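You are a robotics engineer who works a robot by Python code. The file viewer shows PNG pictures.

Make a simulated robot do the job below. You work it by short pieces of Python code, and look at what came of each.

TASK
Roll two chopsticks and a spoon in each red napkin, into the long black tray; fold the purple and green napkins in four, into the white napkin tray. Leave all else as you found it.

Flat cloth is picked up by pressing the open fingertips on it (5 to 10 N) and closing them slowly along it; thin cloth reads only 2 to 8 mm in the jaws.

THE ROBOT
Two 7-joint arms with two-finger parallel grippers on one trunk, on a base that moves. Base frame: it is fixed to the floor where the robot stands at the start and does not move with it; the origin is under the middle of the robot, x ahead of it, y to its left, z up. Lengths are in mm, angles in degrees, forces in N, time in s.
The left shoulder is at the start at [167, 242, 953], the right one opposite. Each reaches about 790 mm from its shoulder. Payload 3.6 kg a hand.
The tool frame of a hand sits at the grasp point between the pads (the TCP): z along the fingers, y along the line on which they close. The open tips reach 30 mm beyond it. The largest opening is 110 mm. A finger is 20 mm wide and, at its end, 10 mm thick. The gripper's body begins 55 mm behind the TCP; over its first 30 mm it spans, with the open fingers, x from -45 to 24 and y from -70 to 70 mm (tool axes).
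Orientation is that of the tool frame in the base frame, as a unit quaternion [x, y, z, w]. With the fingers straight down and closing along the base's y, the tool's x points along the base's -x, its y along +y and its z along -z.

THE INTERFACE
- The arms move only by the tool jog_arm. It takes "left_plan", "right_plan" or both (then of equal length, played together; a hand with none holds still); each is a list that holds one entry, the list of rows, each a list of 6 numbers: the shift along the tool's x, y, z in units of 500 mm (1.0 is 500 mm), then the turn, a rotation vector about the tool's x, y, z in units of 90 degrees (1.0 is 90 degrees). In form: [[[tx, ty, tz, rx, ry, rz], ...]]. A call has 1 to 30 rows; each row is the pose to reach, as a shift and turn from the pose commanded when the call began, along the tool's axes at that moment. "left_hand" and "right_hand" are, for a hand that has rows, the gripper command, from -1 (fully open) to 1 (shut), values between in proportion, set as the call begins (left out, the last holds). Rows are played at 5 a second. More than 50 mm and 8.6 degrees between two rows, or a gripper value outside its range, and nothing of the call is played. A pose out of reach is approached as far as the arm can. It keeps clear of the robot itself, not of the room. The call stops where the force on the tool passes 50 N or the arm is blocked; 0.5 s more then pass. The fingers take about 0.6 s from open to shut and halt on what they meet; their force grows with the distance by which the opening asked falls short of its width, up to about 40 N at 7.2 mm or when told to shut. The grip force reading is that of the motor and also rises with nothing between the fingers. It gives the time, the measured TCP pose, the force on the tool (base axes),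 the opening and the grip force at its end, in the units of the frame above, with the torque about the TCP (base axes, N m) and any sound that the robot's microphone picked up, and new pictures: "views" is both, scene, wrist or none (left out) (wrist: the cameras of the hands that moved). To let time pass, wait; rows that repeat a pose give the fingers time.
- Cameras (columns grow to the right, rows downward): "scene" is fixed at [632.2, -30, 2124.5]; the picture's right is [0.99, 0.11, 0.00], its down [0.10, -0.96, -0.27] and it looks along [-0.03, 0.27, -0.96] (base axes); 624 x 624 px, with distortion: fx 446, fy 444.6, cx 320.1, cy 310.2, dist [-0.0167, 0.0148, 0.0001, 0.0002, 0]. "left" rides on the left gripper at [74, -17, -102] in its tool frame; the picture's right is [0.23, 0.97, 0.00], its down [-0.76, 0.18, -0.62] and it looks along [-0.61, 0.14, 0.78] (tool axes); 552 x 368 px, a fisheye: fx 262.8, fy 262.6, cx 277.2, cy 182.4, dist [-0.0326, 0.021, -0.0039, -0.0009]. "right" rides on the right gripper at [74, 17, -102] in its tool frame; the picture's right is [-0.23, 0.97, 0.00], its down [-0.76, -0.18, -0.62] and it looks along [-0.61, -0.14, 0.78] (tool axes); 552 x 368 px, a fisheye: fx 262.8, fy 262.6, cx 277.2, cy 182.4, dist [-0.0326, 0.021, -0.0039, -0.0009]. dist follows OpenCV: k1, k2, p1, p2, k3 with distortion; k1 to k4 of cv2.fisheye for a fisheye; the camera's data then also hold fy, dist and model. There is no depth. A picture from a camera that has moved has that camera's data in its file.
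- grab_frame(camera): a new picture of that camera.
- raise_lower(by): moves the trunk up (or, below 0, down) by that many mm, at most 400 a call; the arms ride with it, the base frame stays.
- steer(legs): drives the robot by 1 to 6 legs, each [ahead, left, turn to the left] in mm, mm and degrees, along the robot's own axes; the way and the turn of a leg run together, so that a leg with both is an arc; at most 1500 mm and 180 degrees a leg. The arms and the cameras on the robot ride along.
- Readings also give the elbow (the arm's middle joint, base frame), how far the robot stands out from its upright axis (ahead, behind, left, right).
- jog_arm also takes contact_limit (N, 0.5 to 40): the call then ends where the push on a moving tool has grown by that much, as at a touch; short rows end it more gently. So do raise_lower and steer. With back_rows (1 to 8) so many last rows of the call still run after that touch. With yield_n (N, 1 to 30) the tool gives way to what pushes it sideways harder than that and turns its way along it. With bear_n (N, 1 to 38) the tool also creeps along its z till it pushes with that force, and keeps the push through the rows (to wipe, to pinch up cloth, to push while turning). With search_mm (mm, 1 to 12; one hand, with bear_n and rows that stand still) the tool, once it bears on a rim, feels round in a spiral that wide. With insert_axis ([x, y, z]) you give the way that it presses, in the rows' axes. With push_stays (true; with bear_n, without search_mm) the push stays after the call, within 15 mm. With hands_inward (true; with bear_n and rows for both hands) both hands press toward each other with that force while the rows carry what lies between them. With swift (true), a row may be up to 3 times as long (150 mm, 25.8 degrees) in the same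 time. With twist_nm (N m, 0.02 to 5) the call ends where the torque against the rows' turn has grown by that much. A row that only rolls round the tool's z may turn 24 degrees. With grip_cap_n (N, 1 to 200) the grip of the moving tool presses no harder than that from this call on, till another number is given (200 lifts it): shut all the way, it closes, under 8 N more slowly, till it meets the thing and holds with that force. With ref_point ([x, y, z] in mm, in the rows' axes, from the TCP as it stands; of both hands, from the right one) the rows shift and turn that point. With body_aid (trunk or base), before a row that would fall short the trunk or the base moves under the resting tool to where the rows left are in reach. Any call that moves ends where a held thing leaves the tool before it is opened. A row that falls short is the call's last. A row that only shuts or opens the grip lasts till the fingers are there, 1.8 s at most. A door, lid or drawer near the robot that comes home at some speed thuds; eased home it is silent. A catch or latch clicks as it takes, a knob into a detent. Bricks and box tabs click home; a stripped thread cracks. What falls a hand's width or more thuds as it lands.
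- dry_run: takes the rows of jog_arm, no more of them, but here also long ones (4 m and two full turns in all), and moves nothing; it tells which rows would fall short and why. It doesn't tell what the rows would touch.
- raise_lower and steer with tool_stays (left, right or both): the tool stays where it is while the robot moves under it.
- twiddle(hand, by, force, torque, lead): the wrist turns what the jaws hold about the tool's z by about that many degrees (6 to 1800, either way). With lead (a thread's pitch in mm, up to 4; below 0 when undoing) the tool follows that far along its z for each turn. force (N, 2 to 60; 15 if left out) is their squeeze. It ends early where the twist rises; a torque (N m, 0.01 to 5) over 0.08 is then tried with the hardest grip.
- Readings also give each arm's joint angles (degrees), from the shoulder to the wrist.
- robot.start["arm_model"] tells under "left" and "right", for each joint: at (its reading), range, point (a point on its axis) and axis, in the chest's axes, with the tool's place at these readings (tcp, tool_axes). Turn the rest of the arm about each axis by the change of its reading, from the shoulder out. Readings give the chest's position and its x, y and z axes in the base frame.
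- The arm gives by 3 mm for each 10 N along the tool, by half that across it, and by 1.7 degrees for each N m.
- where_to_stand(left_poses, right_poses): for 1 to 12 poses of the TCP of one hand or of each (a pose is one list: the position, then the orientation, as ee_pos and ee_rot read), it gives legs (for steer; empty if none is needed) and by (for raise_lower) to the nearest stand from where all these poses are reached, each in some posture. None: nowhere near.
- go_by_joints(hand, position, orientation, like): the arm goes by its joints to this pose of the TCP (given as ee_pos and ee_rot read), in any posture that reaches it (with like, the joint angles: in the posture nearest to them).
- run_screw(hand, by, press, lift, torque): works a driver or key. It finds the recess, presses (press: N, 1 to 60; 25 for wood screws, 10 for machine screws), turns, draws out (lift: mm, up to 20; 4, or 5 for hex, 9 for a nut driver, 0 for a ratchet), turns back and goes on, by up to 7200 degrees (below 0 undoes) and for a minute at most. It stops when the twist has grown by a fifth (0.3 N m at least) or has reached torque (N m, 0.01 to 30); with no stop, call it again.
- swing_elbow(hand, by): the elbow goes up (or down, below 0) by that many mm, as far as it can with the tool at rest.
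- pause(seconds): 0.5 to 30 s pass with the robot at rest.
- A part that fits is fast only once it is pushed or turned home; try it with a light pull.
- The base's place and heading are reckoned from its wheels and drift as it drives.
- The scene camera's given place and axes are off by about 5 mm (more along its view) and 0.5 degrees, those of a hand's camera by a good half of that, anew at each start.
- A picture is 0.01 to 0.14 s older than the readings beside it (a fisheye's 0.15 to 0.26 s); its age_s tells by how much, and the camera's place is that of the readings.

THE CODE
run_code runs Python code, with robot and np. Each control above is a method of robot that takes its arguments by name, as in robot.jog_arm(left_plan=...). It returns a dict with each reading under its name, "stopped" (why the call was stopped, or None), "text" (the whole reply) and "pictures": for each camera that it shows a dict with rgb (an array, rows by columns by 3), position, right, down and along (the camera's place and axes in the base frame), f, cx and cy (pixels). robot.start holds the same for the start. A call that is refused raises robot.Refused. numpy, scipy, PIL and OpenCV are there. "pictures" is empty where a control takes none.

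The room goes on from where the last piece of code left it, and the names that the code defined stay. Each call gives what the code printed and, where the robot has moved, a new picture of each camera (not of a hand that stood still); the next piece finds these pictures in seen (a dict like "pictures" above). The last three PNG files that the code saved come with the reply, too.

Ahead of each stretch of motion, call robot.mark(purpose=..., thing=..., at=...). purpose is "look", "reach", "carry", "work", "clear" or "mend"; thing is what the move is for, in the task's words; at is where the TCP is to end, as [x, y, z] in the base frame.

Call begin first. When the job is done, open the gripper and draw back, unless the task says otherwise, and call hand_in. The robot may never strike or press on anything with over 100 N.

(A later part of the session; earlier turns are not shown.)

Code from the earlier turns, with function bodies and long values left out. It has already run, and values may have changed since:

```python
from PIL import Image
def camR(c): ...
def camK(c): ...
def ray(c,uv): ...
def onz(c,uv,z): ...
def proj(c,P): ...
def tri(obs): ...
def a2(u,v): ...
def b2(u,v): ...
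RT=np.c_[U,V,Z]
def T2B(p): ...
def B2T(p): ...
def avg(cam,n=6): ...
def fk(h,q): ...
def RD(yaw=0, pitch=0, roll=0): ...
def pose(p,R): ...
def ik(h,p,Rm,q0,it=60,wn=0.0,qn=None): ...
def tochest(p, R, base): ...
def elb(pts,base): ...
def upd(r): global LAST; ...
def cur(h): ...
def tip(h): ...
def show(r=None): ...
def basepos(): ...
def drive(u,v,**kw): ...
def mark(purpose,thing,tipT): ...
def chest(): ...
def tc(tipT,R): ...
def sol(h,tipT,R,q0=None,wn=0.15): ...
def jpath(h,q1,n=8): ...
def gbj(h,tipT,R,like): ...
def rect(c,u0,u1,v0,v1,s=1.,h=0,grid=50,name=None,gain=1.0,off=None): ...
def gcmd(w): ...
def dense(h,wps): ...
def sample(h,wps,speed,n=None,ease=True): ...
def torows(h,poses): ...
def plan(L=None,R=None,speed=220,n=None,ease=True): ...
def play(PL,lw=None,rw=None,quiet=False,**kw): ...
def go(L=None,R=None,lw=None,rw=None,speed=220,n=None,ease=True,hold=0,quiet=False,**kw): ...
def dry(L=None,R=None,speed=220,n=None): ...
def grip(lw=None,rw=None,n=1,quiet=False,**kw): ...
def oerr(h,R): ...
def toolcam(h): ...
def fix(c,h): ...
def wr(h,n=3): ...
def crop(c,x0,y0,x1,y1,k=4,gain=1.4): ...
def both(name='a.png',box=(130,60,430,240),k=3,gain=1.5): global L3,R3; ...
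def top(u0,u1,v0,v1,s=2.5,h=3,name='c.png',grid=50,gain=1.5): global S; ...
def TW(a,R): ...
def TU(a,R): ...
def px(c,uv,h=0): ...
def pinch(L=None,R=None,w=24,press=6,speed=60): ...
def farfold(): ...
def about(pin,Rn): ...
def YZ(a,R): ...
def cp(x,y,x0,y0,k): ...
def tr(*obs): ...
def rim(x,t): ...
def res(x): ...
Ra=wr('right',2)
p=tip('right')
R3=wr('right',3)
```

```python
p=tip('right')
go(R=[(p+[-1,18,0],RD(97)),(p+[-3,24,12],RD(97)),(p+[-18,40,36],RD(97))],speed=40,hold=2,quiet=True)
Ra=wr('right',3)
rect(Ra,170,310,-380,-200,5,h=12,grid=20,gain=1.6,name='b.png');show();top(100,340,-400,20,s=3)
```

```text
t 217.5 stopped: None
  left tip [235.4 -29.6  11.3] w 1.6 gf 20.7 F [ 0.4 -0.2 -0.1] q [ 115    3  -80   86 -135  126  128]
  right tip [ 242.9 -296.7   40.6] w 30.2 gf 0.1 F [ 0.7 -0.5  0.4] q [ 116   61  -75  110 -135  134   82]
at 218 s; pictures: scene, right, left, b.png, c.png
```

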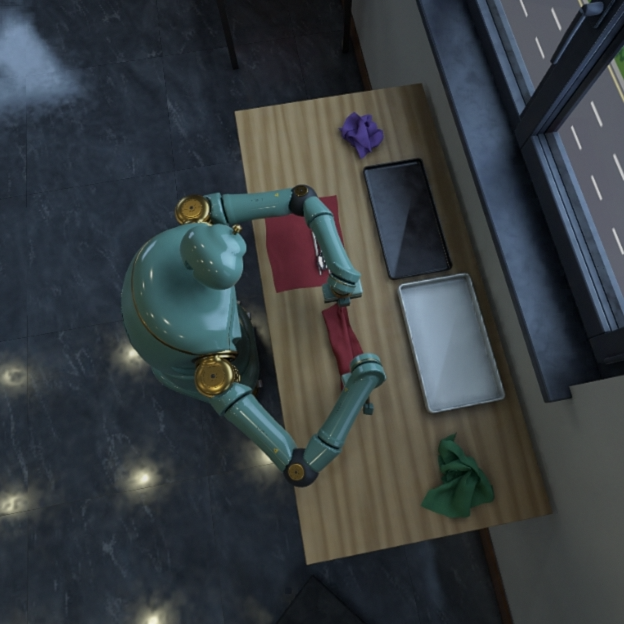

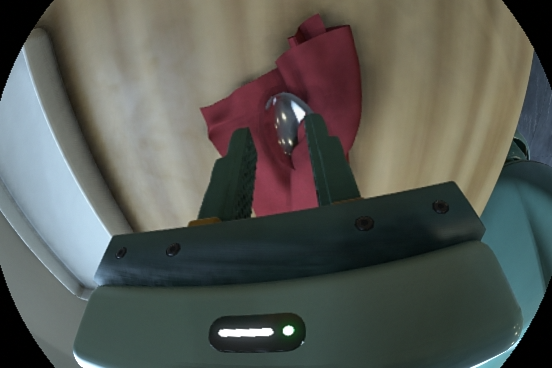

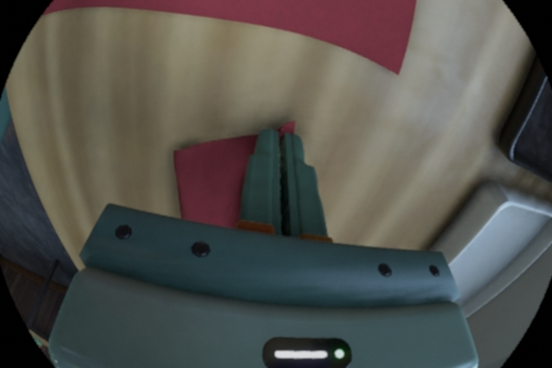

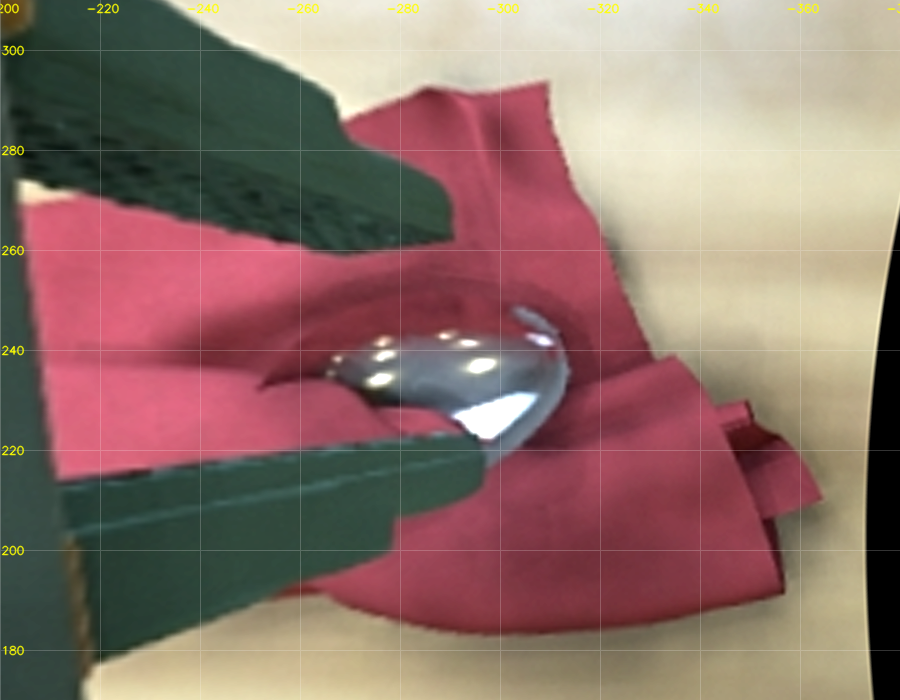

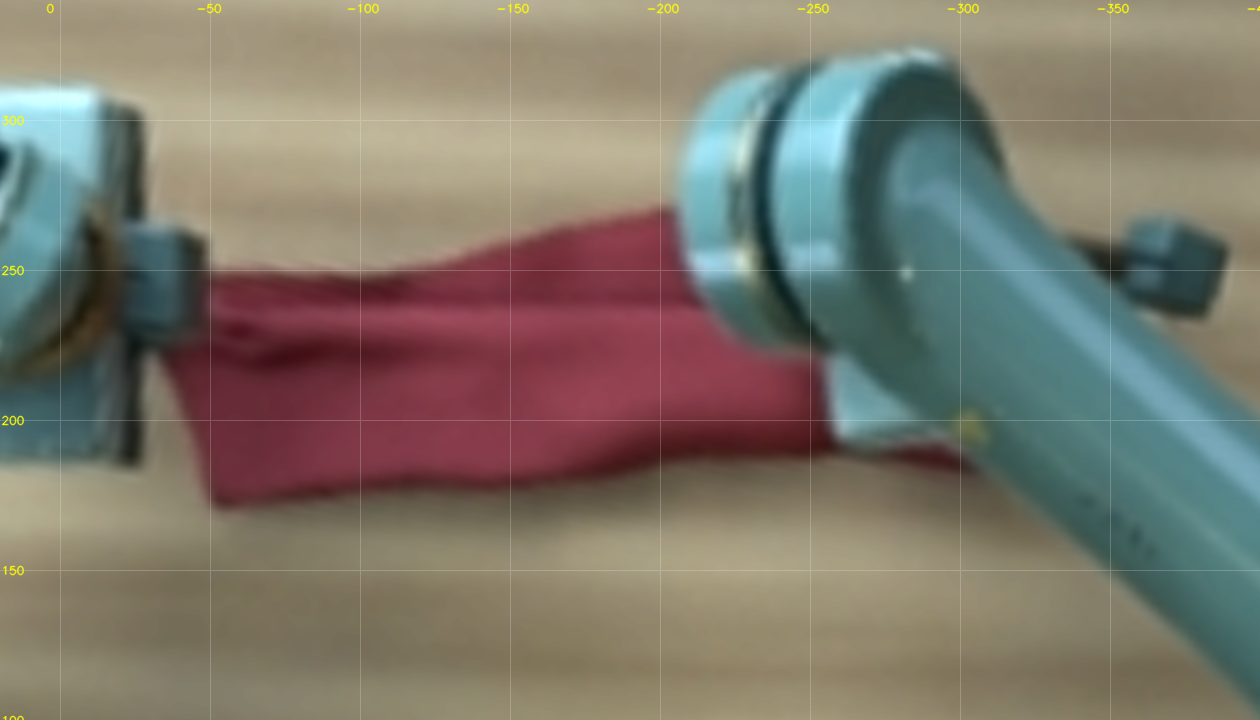

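```python
go(R=[([254,-290,20],RD(97))],speed=60,hold=1,quiet=True)
r=go(R=[([254.5,-290,0],RD(97))],speed=18,ease=False,contact_limit=2.5)
p=tip('right')
r=go(R=[(p+[6,-50,0],RD(97))],speed=20,bear_n=7,hold=2)
R3=wr('right',3)
Image.fromarray(crop(R3,190,20,410,220,k=4,gain=1.6)).save('a.png')
```

```text
t 220.8 stopped: stopped in row 6 (right hand): the force on the tool changed by as much as was asked; the commanded pose now lies on the row's line, as far along as the tool got
  left tip [235.2 -29.5  11.3] w 1.6 gf 20.3 F [-0.1  0.   0.5] q [ 115    3  -80   86 -135  125  128]
  right tip [ 252.5 -290.5    7. ] w 30.2 gf 0.1 F [ 0.4 -0.1  1.7] q [ 110   60  -74  108 -134  129   85]
t 224.1 stopped: None
  left tip [235.3 -33.   12.4] w 1.6 gf 20.1 F [  0.6 -14.5   0.3] q [ 115    3  -79   86 -135  125  128]
  right tip [ 257.8 -336.3    7.9] w 29.6 gf 0.0 F [ 0.1 13.3  7.5] q [ 110   65  -74  104 -134  127   78]
at 224 s; pictures: scene, right, left, a.png
```

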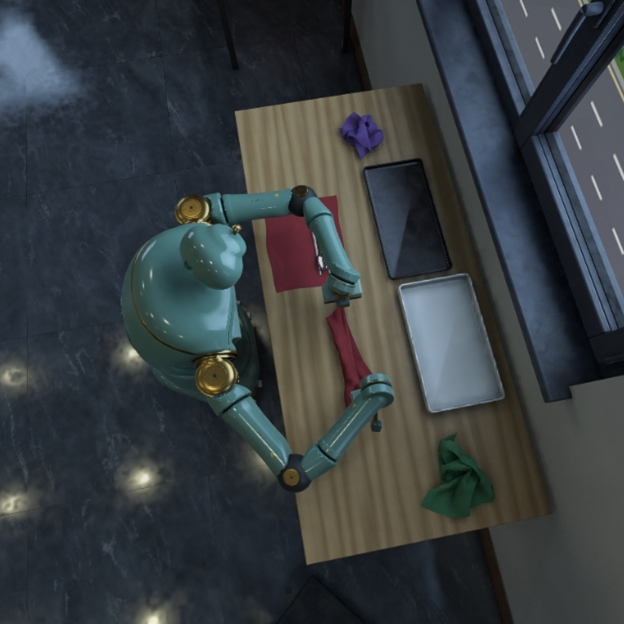

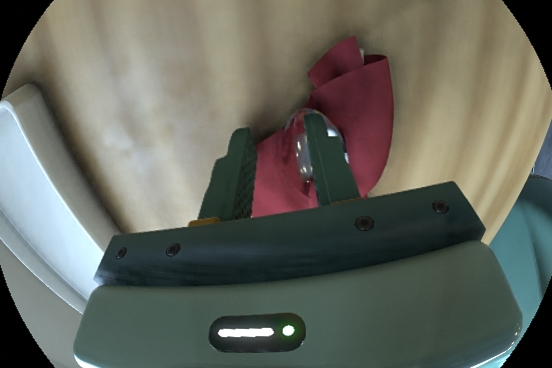

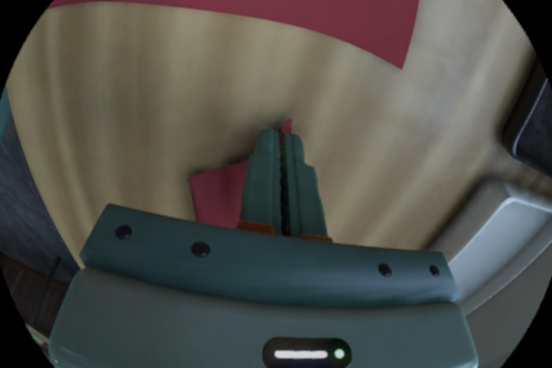

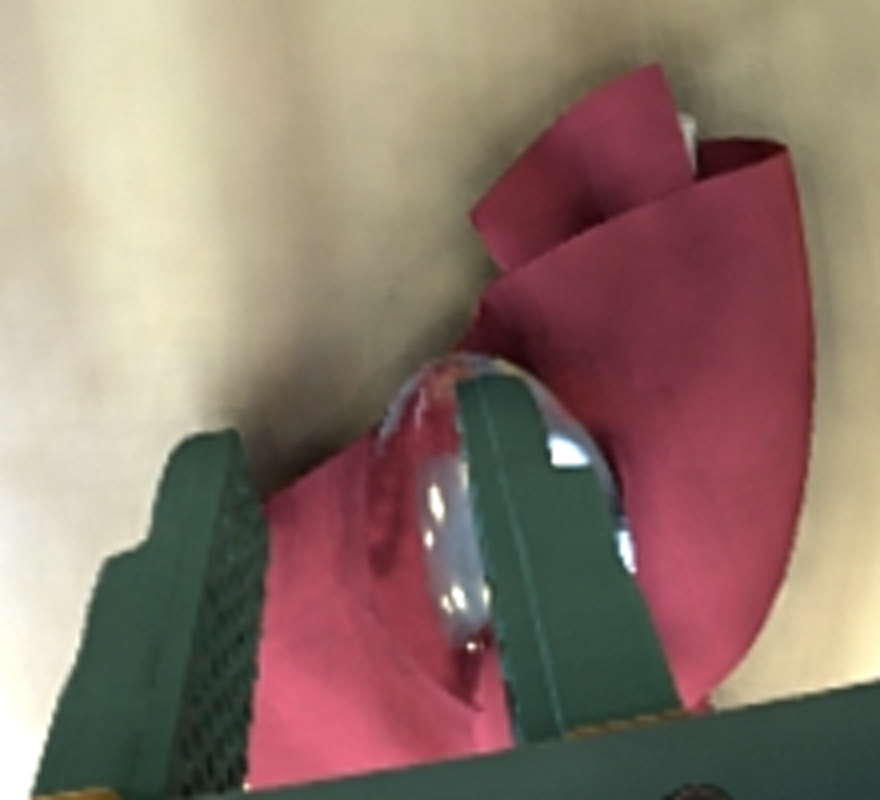

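```python
for k in range(2):
    p=tip('right')
    r=go(R=[(p+[1,-10,0],RD(97))],speed=10,bear_n=8,hold=2)
    if abs((np.array(r['left_ft_force'])@RT)[1])>17: break
R3=wr('right',3)
Image.fromarray(crop(R3,190,20,410,220,k=4,gain=1.6)).save('a.png')
```

```text
t 228.4 stopped: None
  left tip [234.8 -34.4  11.5] w 1.6 gf 20.2 F [  0.3 -19.5  -0.8] q [ 114    3  -79   86 -135  125  128]
  right tip [ 260.4 -344.     8.8] w 29.5 gf 0.1 F [-0.6 20.   8.8] q [ 110   66  -74  103 -134  127   76]
at 228 s; pictures: scene, right, a.png
```

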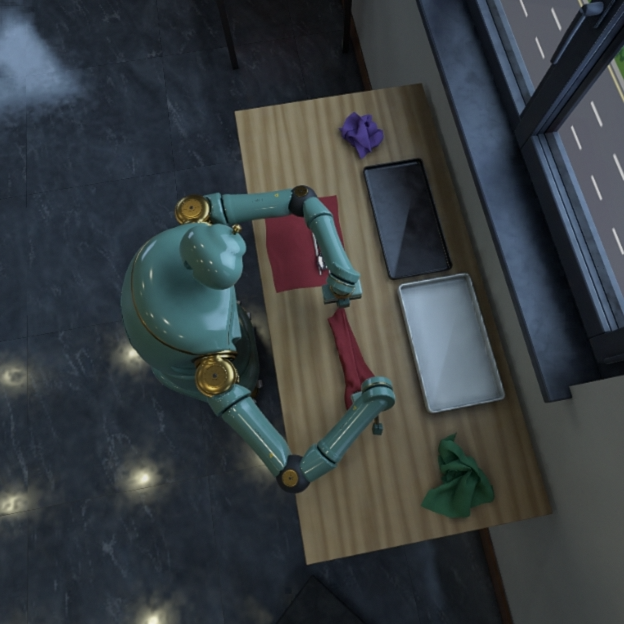

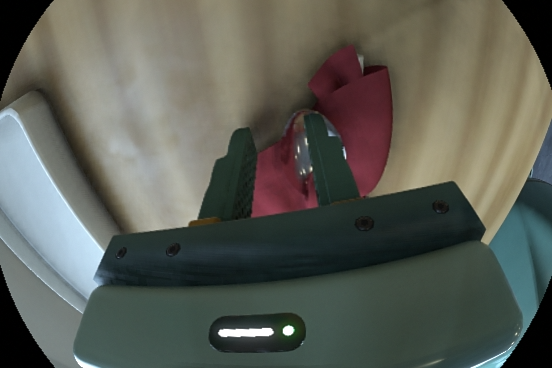

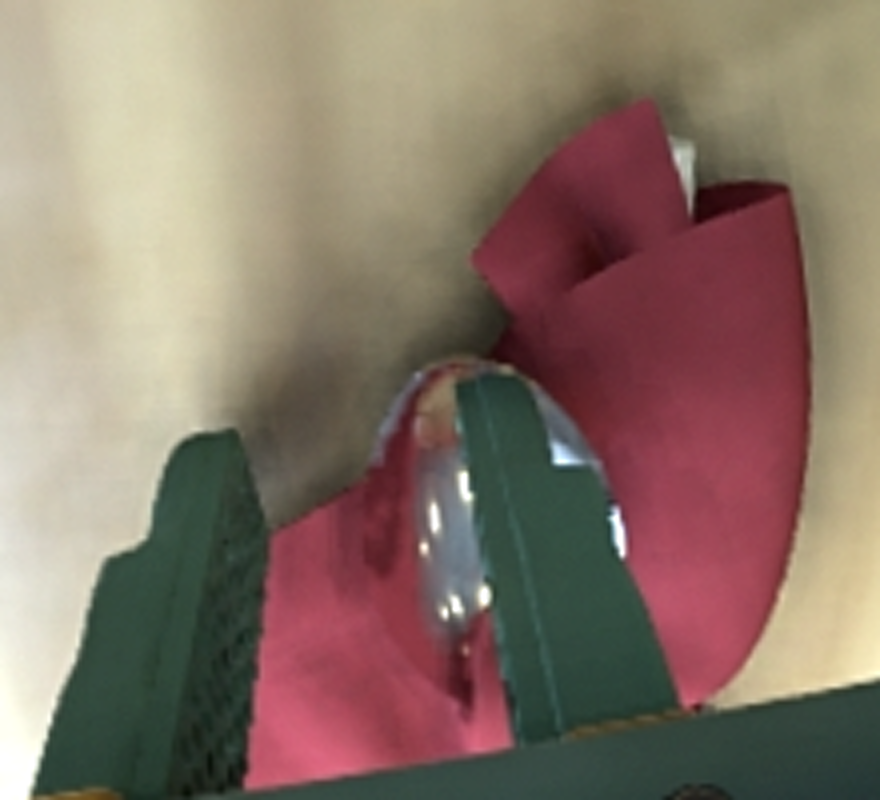

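```python
p=tip('right')
go(R=[(p+[-1,26,0],RD(97)),(p+[-3,32,12],RD(97)),(p+[-22,42,34],RD(97))],speed=40,hold=1,quiet=True)
grip(rw=50,quiet=True)
Ra=wr('right',4)
rect(Ra,170,310,-380,-200,5,h=12,grid=20,gain=1.6,name='b.png');show()
Image.fromarray(crop(Ra,220,40,360,220,k=6,gain=1.6)).save('a.png')
```

```text
t 231.4 stopped: None
  left tip [235.7 -29.1  11.5] w 1.6 gf 20.8 F [ 0.8 -0.1 -0.8] q [ 115    3  -80   86 -135  126  128]
  right tip [ 236.4 -308.1   36.9] w 49.9 gf 0.1 F [-0.1  1.  -0.2] q [ 115   64  -74  110 -135  134   81]
at 231 s; pictures: scene, right, left, b.png, a.png
```

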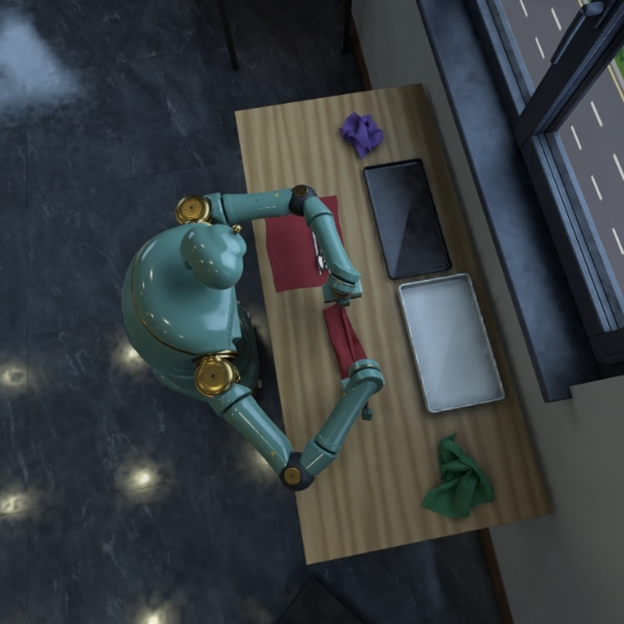

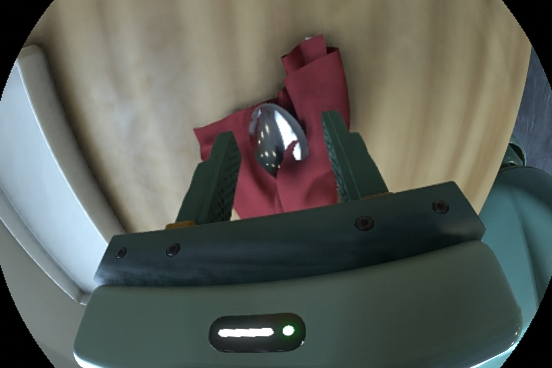

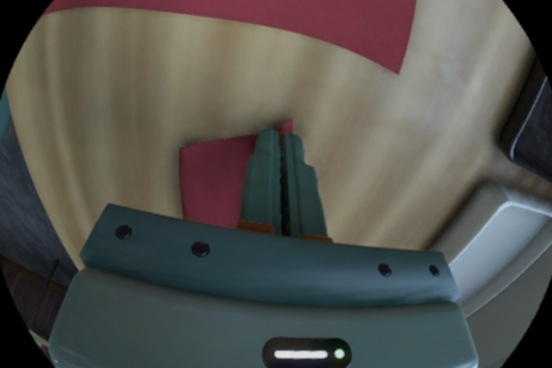

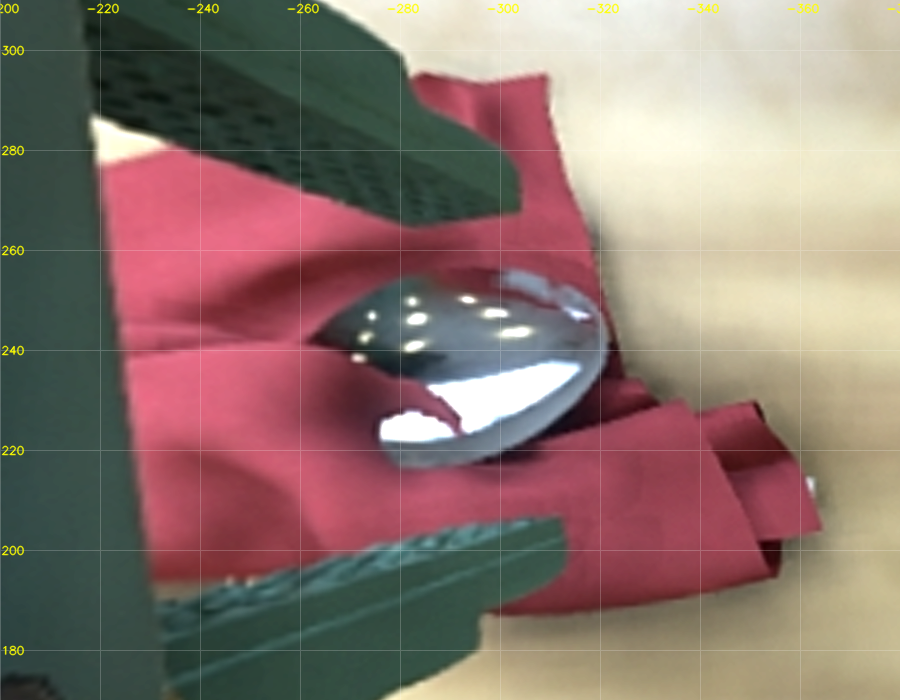

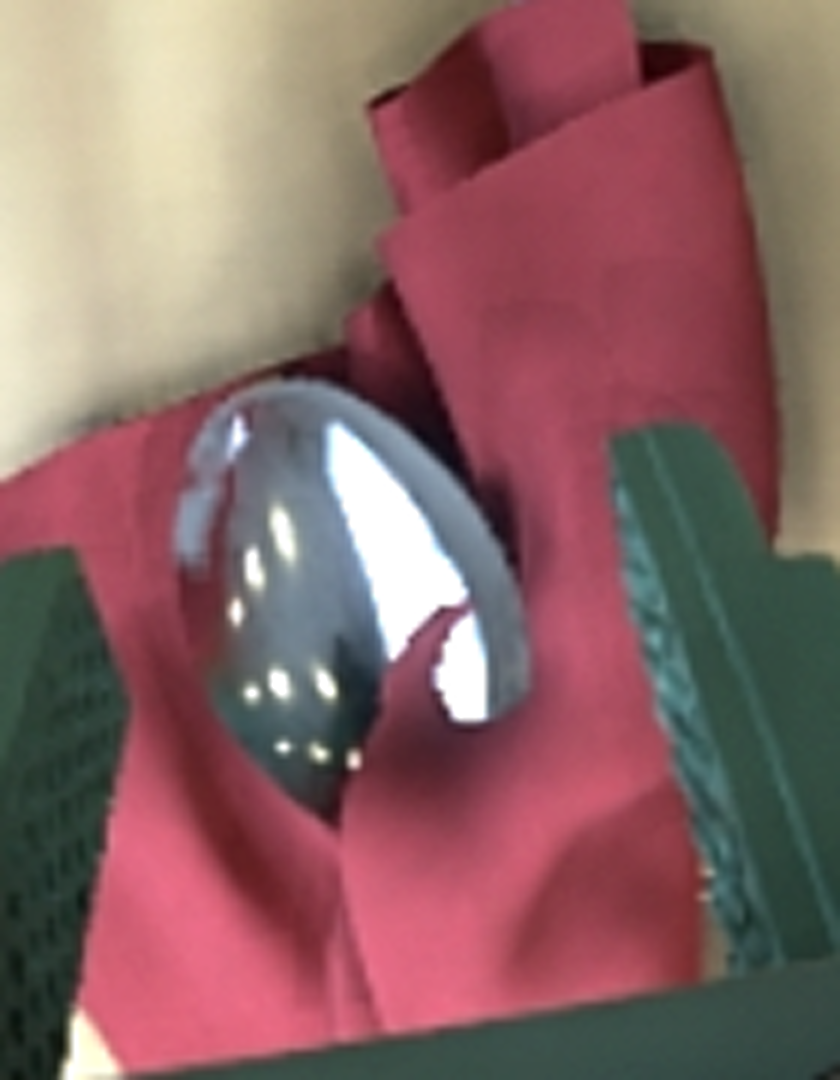

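```python
go(R=[([236.5,-297,20],RD(97))],speed=50,hold=1,quiet=True)
r=go(R=[([236.5,-297,6],RD(97))],speed=18,ease=False,contact_limit=2)
grip(rw=0,n=2,grip_cap_n=7.5)
R3=wr('right',3)
Image.fromarray(crop(R3,220,40,360,220,k=6,gain=1.6)).save('a.png')
```

```text
t 233.8 stopped: stopped in row 4 (right hand): the force on the tool changed by as much as was asked; the commanded pose now lies on the row's line, as far along as the tool got
  left tip [235.6 -29.1  11.5] w 1.6 gf 20.4 F [ 0.2 -0.1  0.4] q [ 115    3  -80   86 -135  125  128]
  right tip [ 237.3 -296.2   10.1] w 49.9 gf 0.0 F [ 0.9 -0.8  1.3] q [ 109   63  -72  112 -134  129   86]
t 235.5 stopped: None
  left tip [235.6 -29.   11.4] w 1.6 gf 20.5 F [0.8 0.3 0. ] q [ 115    3  -80   86 -135  125  128]
  right tip [ 237.4 -296.3   10.2] w 38.7 gf 8.2 F [ 0.4 -0.1  1.3] q [ 109   63  -72  112 -134  130   86]
at 236 s; pictures: scene, right, a.png
```

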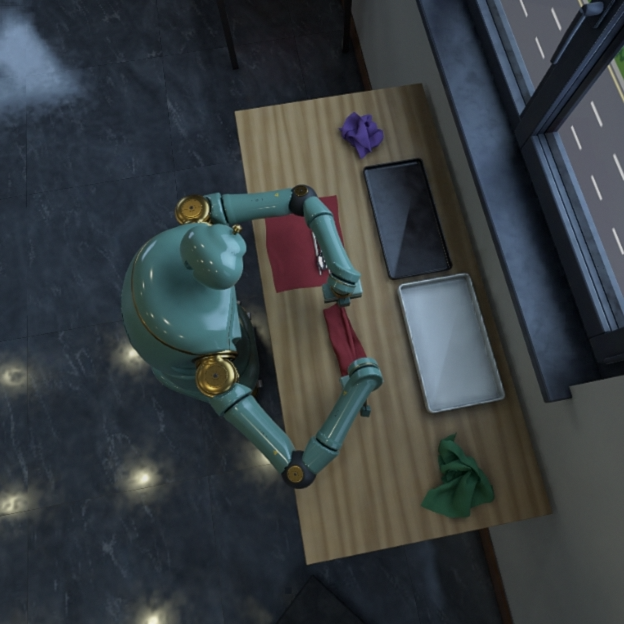

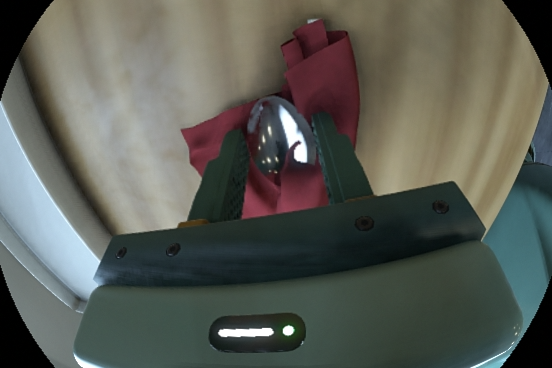

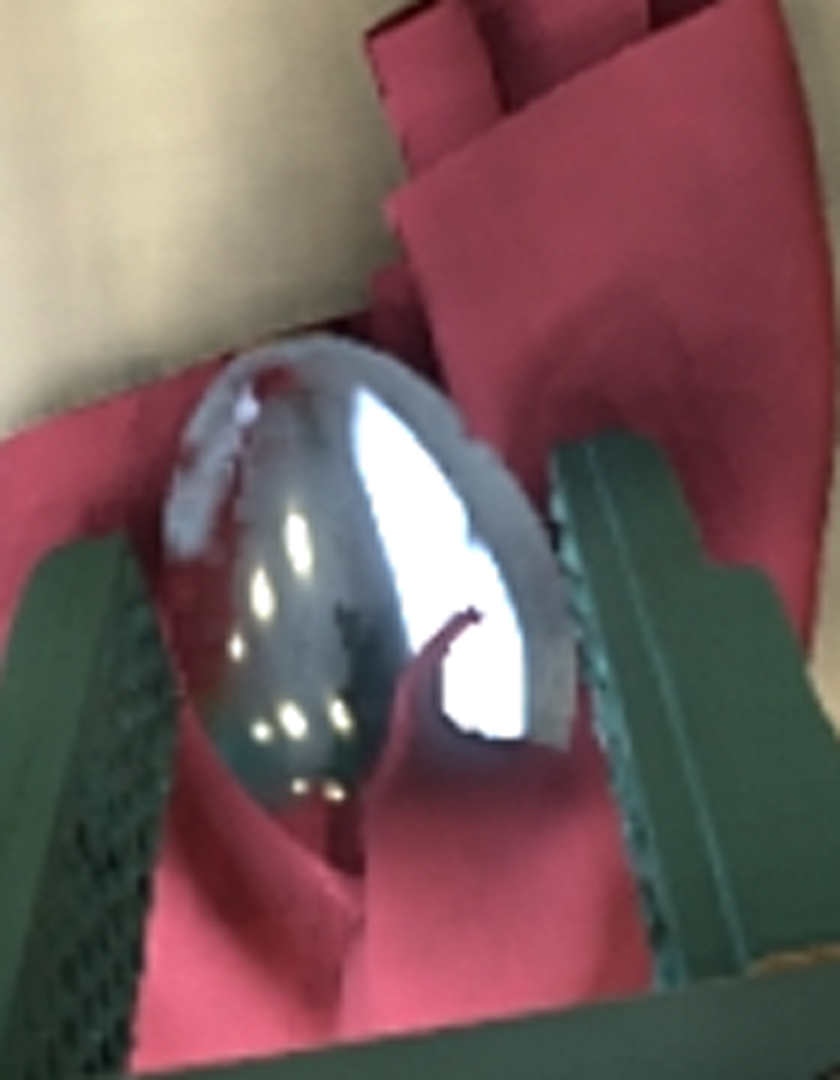

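```python
p=tip('right')
r=go(R=[(p+[1,-6,16],RD(97)),(p+[6,-50,34],RD(97))],rw=0,grip_cap_n=15,speed=22,ease=False,contact_limit=10)
both(k=3,box=(100,0,540,240));top(100,340,-440,20,s=3)
```

```text
t 239.1 stopped: None
  left tip [236.7 -29.5  11.1] w 1.6 gf 20.4 F [-0.1 -2.8  1.1] q [ 115    3  -79   86 -135  125  128]
  right tip [ 245.2 -347.    45.5] w 39.0 gf 15.2 F [-0.2  1.9 -0.7] q [ 116   67  -74  105 -135  134   73]
at 239 s; pictures: scene, right, a.png, c.png
```

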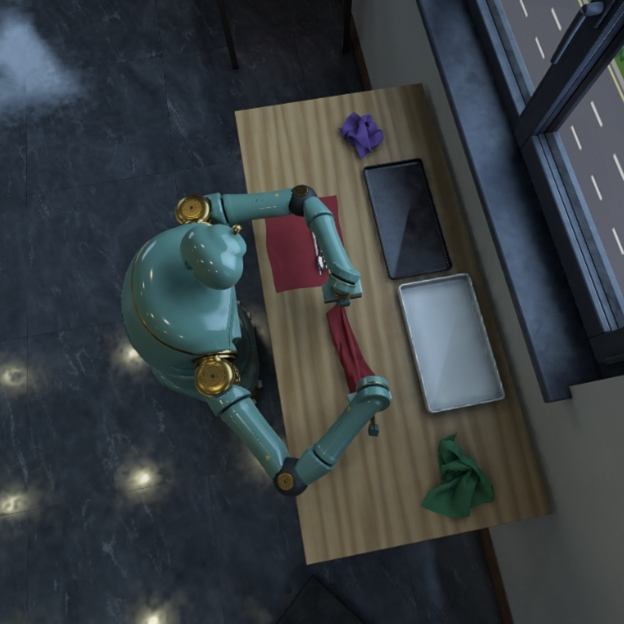

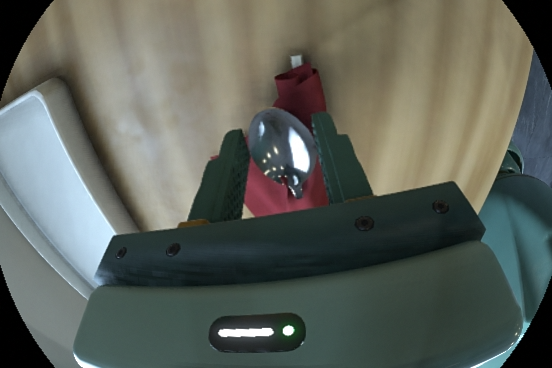

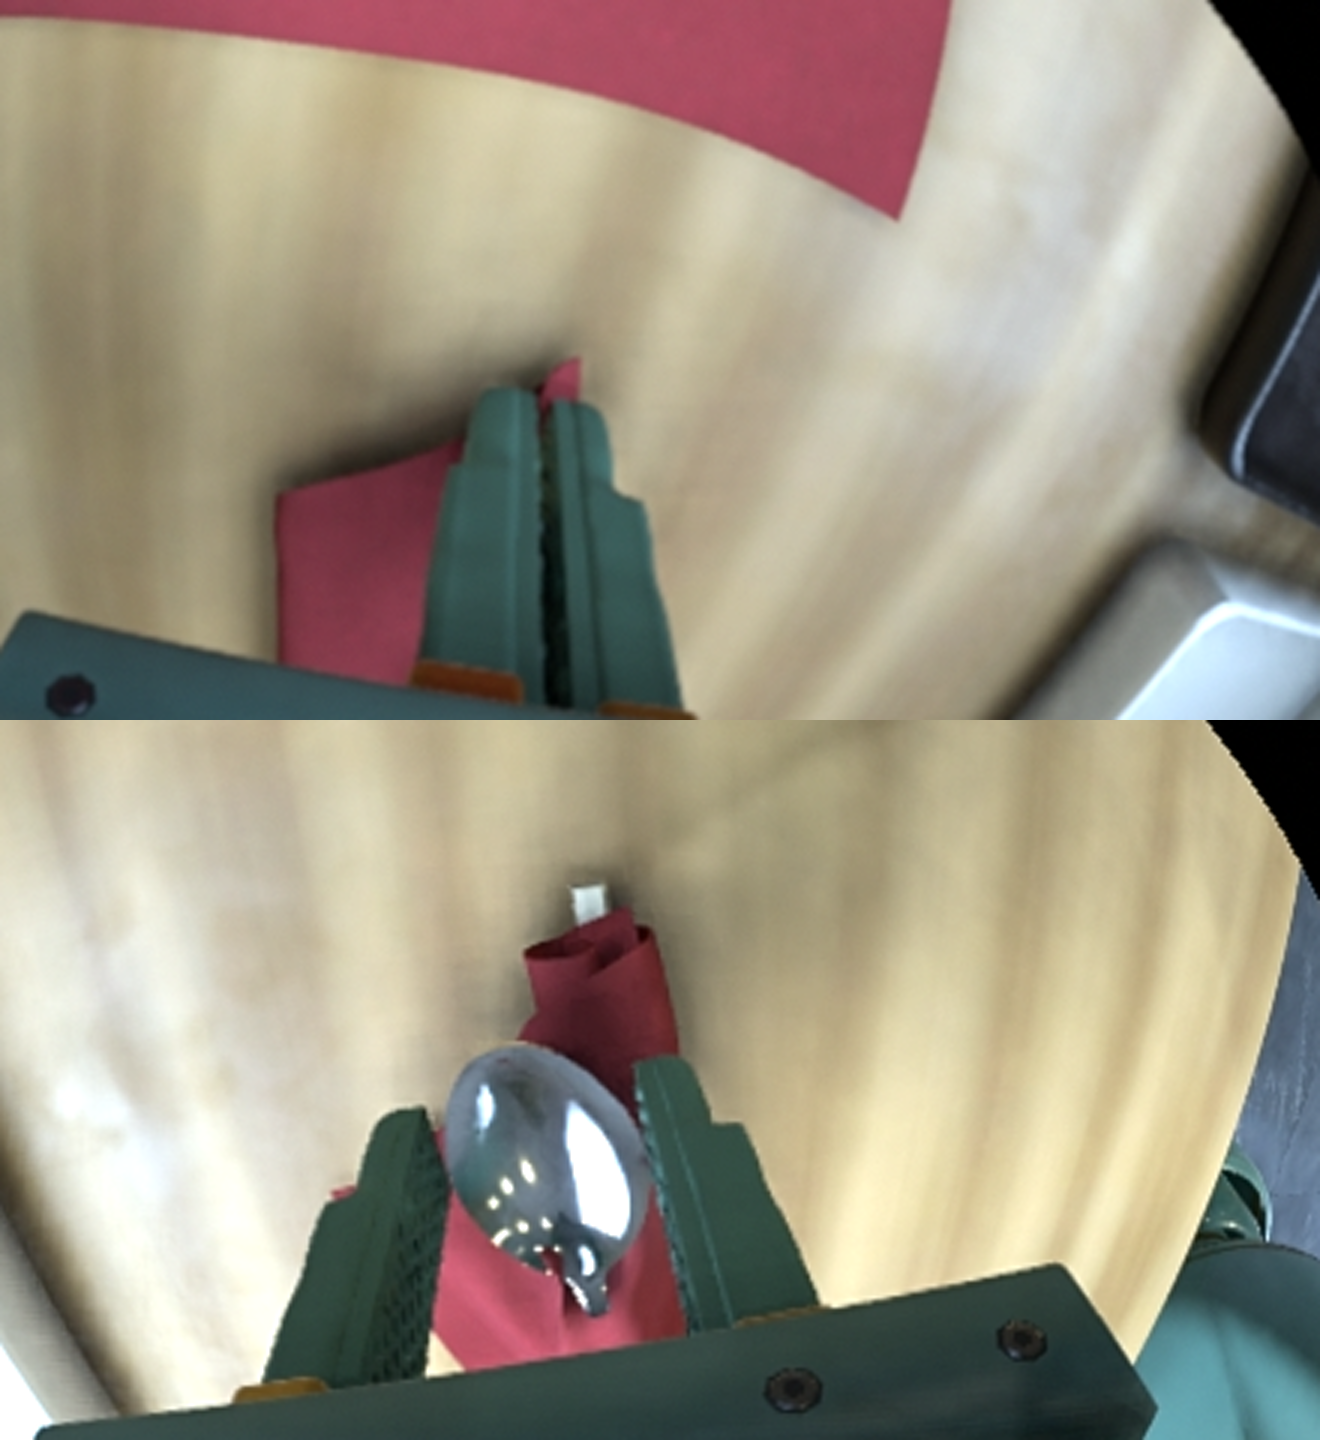

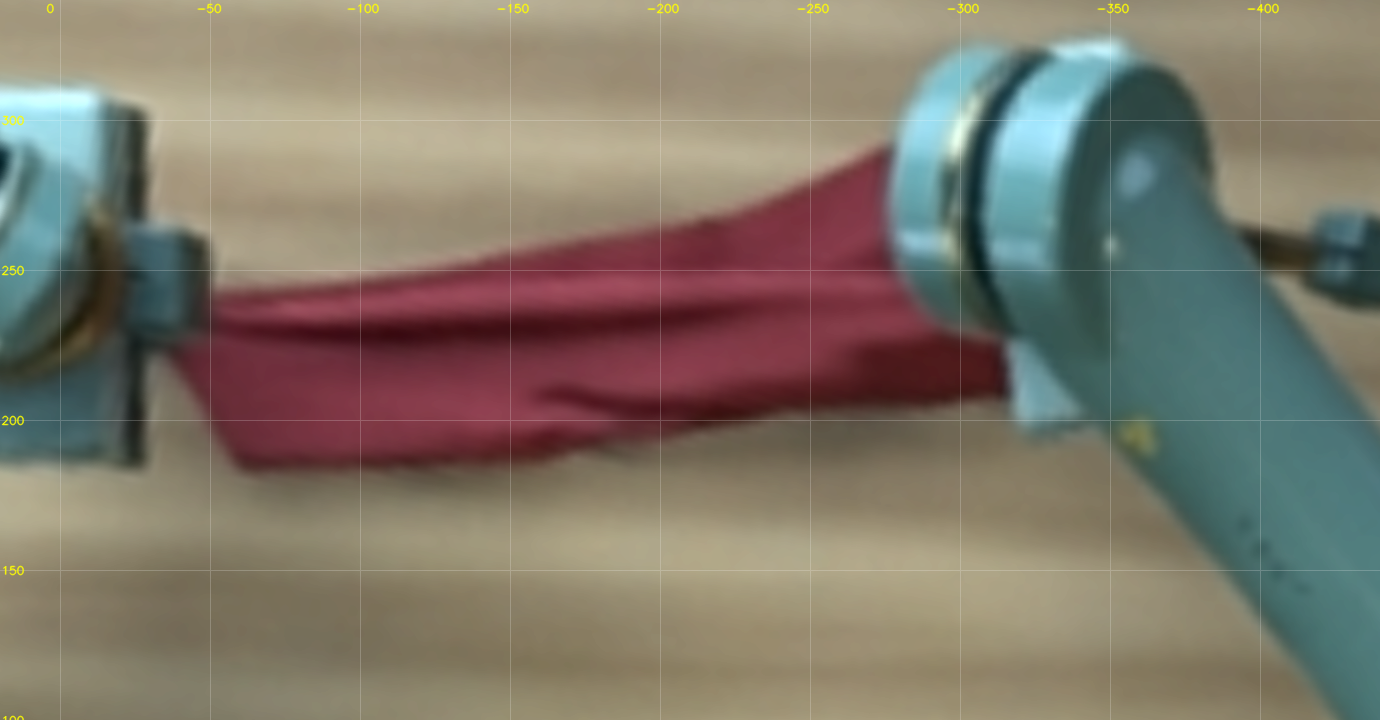

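```python
p=tip('right')
r=go(R=[(p+[6,-70,-4],RD(97))],speed=24,ease=False,contact_limit=9)
both(k=3,box=(100,0,540,240));top(100,340,-520,20,s=2.6)
```

```text
t 241.5 stopped: stopped in row 10 (right hand): the held thing left the tool; the commanded pose is now the measured one
  left tip [236.8 -28.9  11. ] w 1.6 gf 21.0 F [-0.2  0.1  1.3] q [ 115    3  -80   86 -135  125  128]
  right tip [ 246.8 -383.    42.1] w 22.8 gf 0.1 F [-0.   0.3 -1. ] q [ 117   70  -76  101 -135  134   66]
at 243 s; pictures: scene, right, a.png, c.png
```

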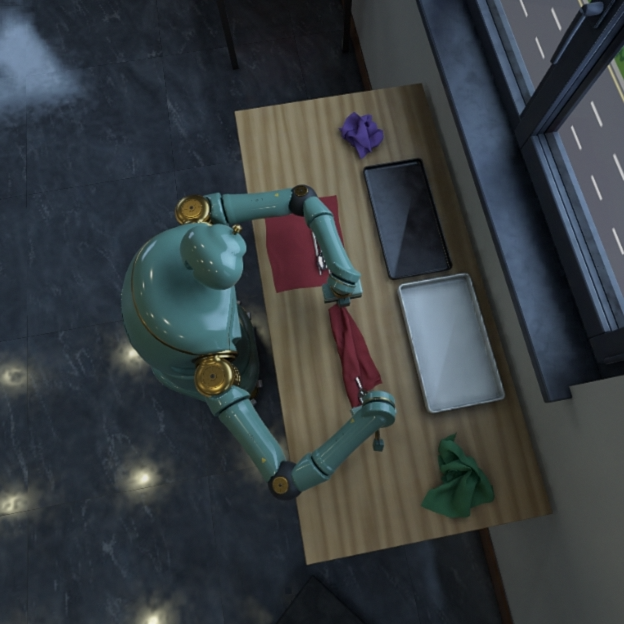

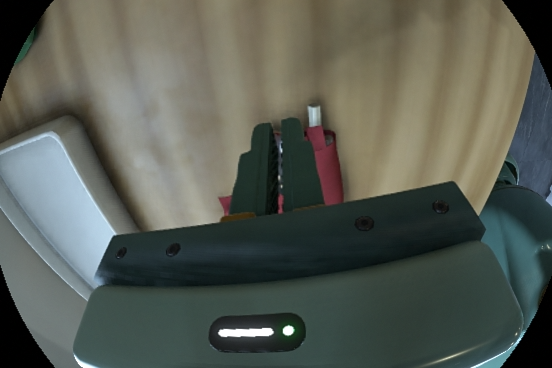

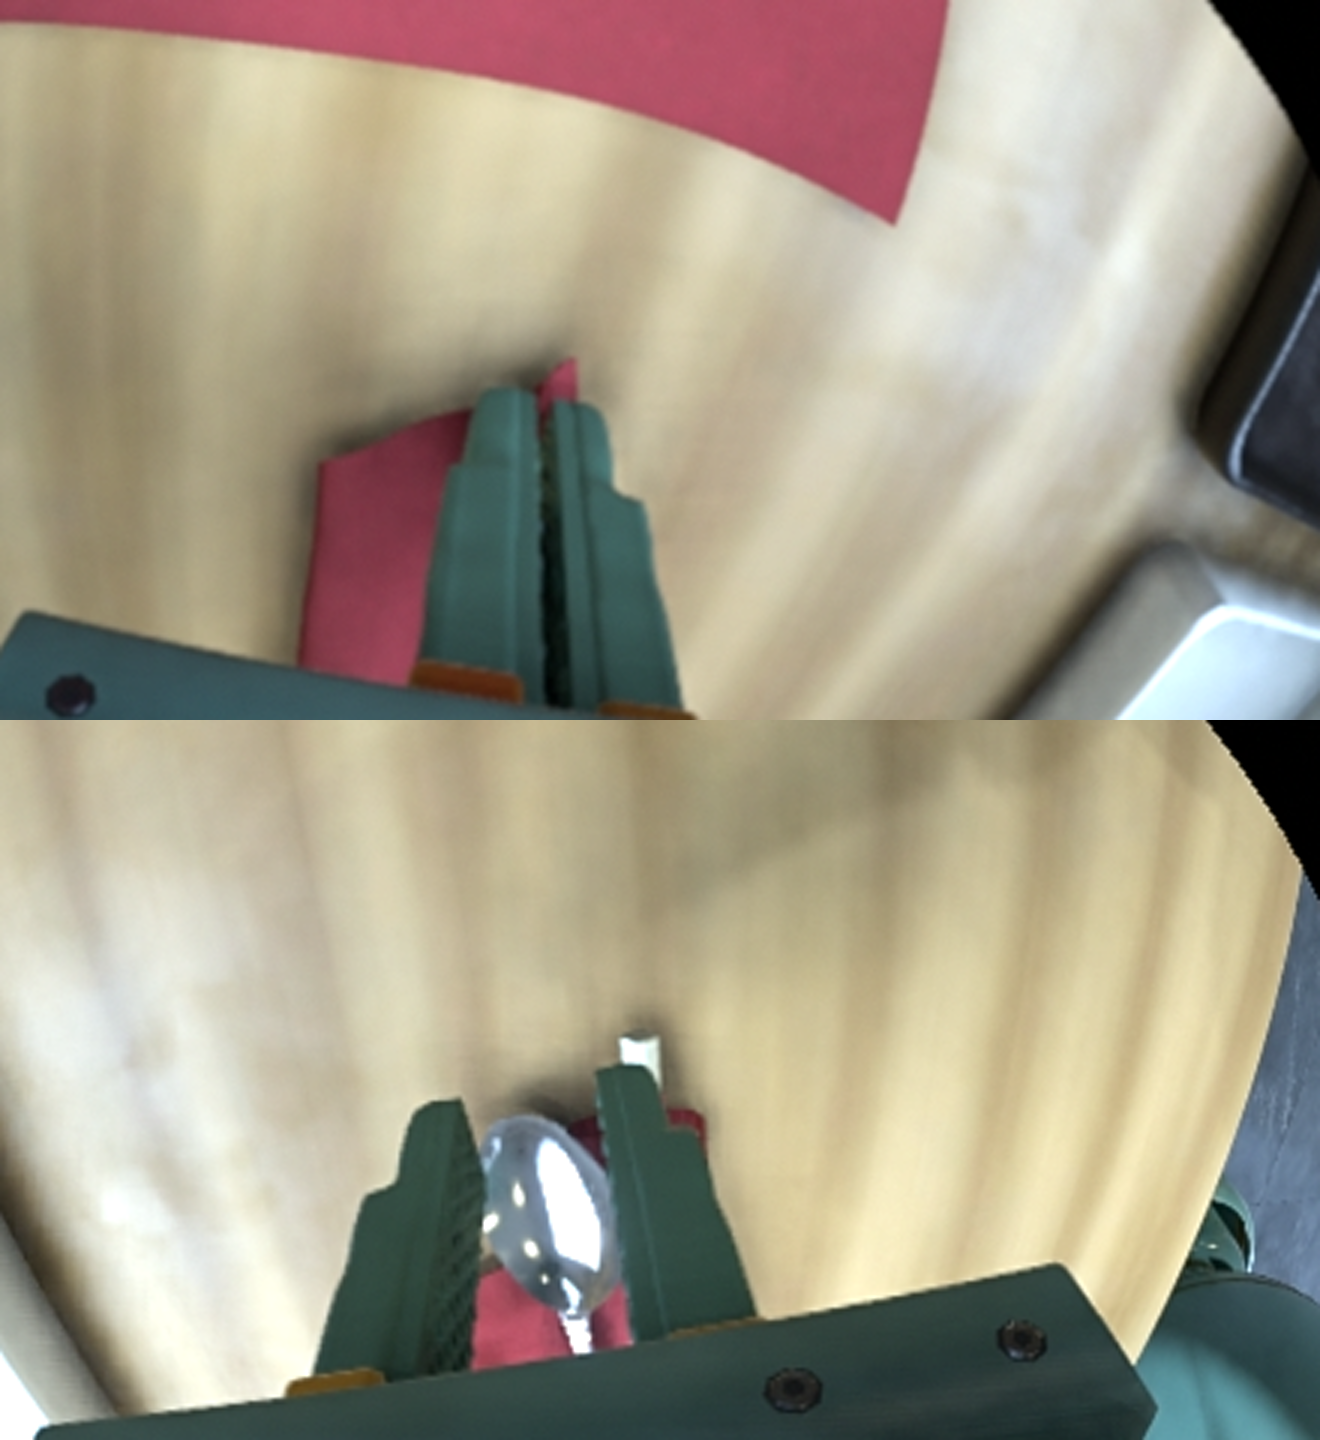

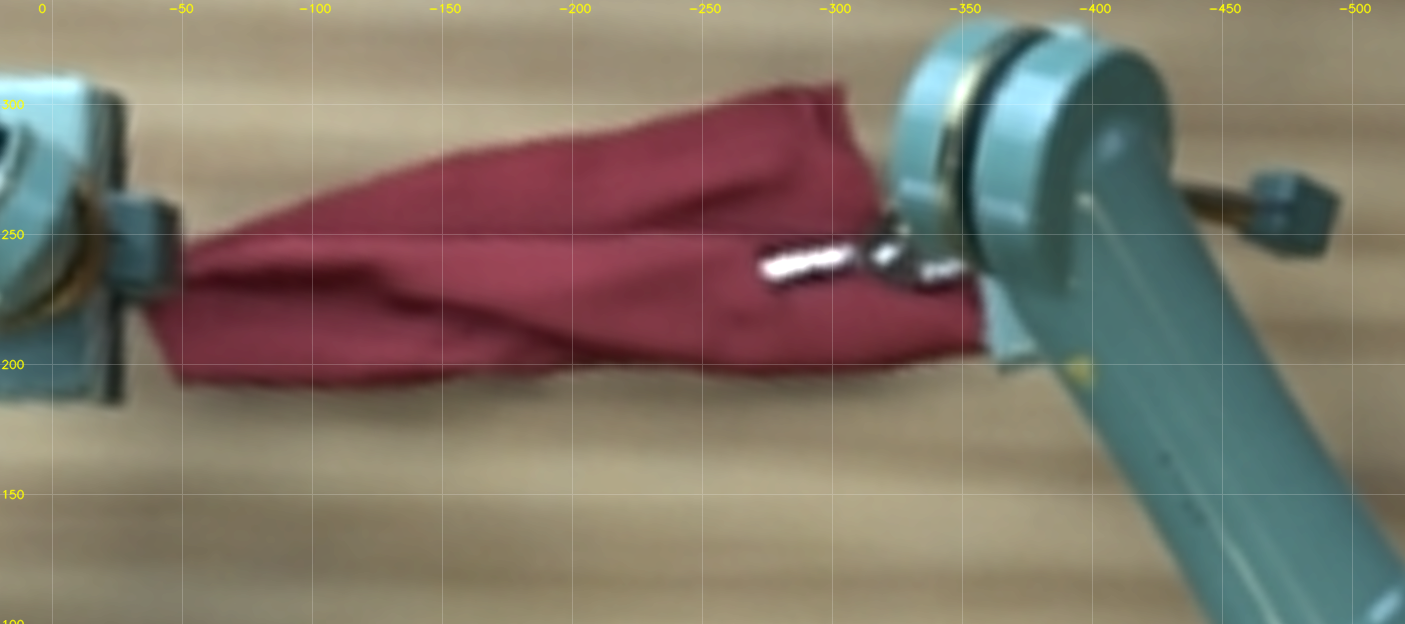

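```python
Ra=R3
go(R=[([244,-350,52],RD(99)),([241,-297,45],RD(100))],rw=24,speed=80,hold=1,quiet=True)
R3=wr('right',4);show()
Image.fromarray(np.hstack([crop(Ra,220,60,360,220,k=6,gain=1.4),crop(R3,220,20,360,180,k=6,gain=1.4)])).save('a.png')
rect(R3,170,310,-400,-200,5,h=20,grid=20,gain=1.6,name='b.png')
```

```text
t 246.5 stopped: None
  left tip [236.7 -28.9  11.1] w 1.6 gf 20.3 F [-0.  -0.8 -0.4] q [ 115    3  -80   86 -135  125  128]
  right tip [ 241.  -297.6   46.7] w 24.0 gf 0.1 F [-0.   0.3  0.2] q [ 115   61  -73  109 -135  136   79]
at 247 s; pictures: scene, right, a.png, b.png
```

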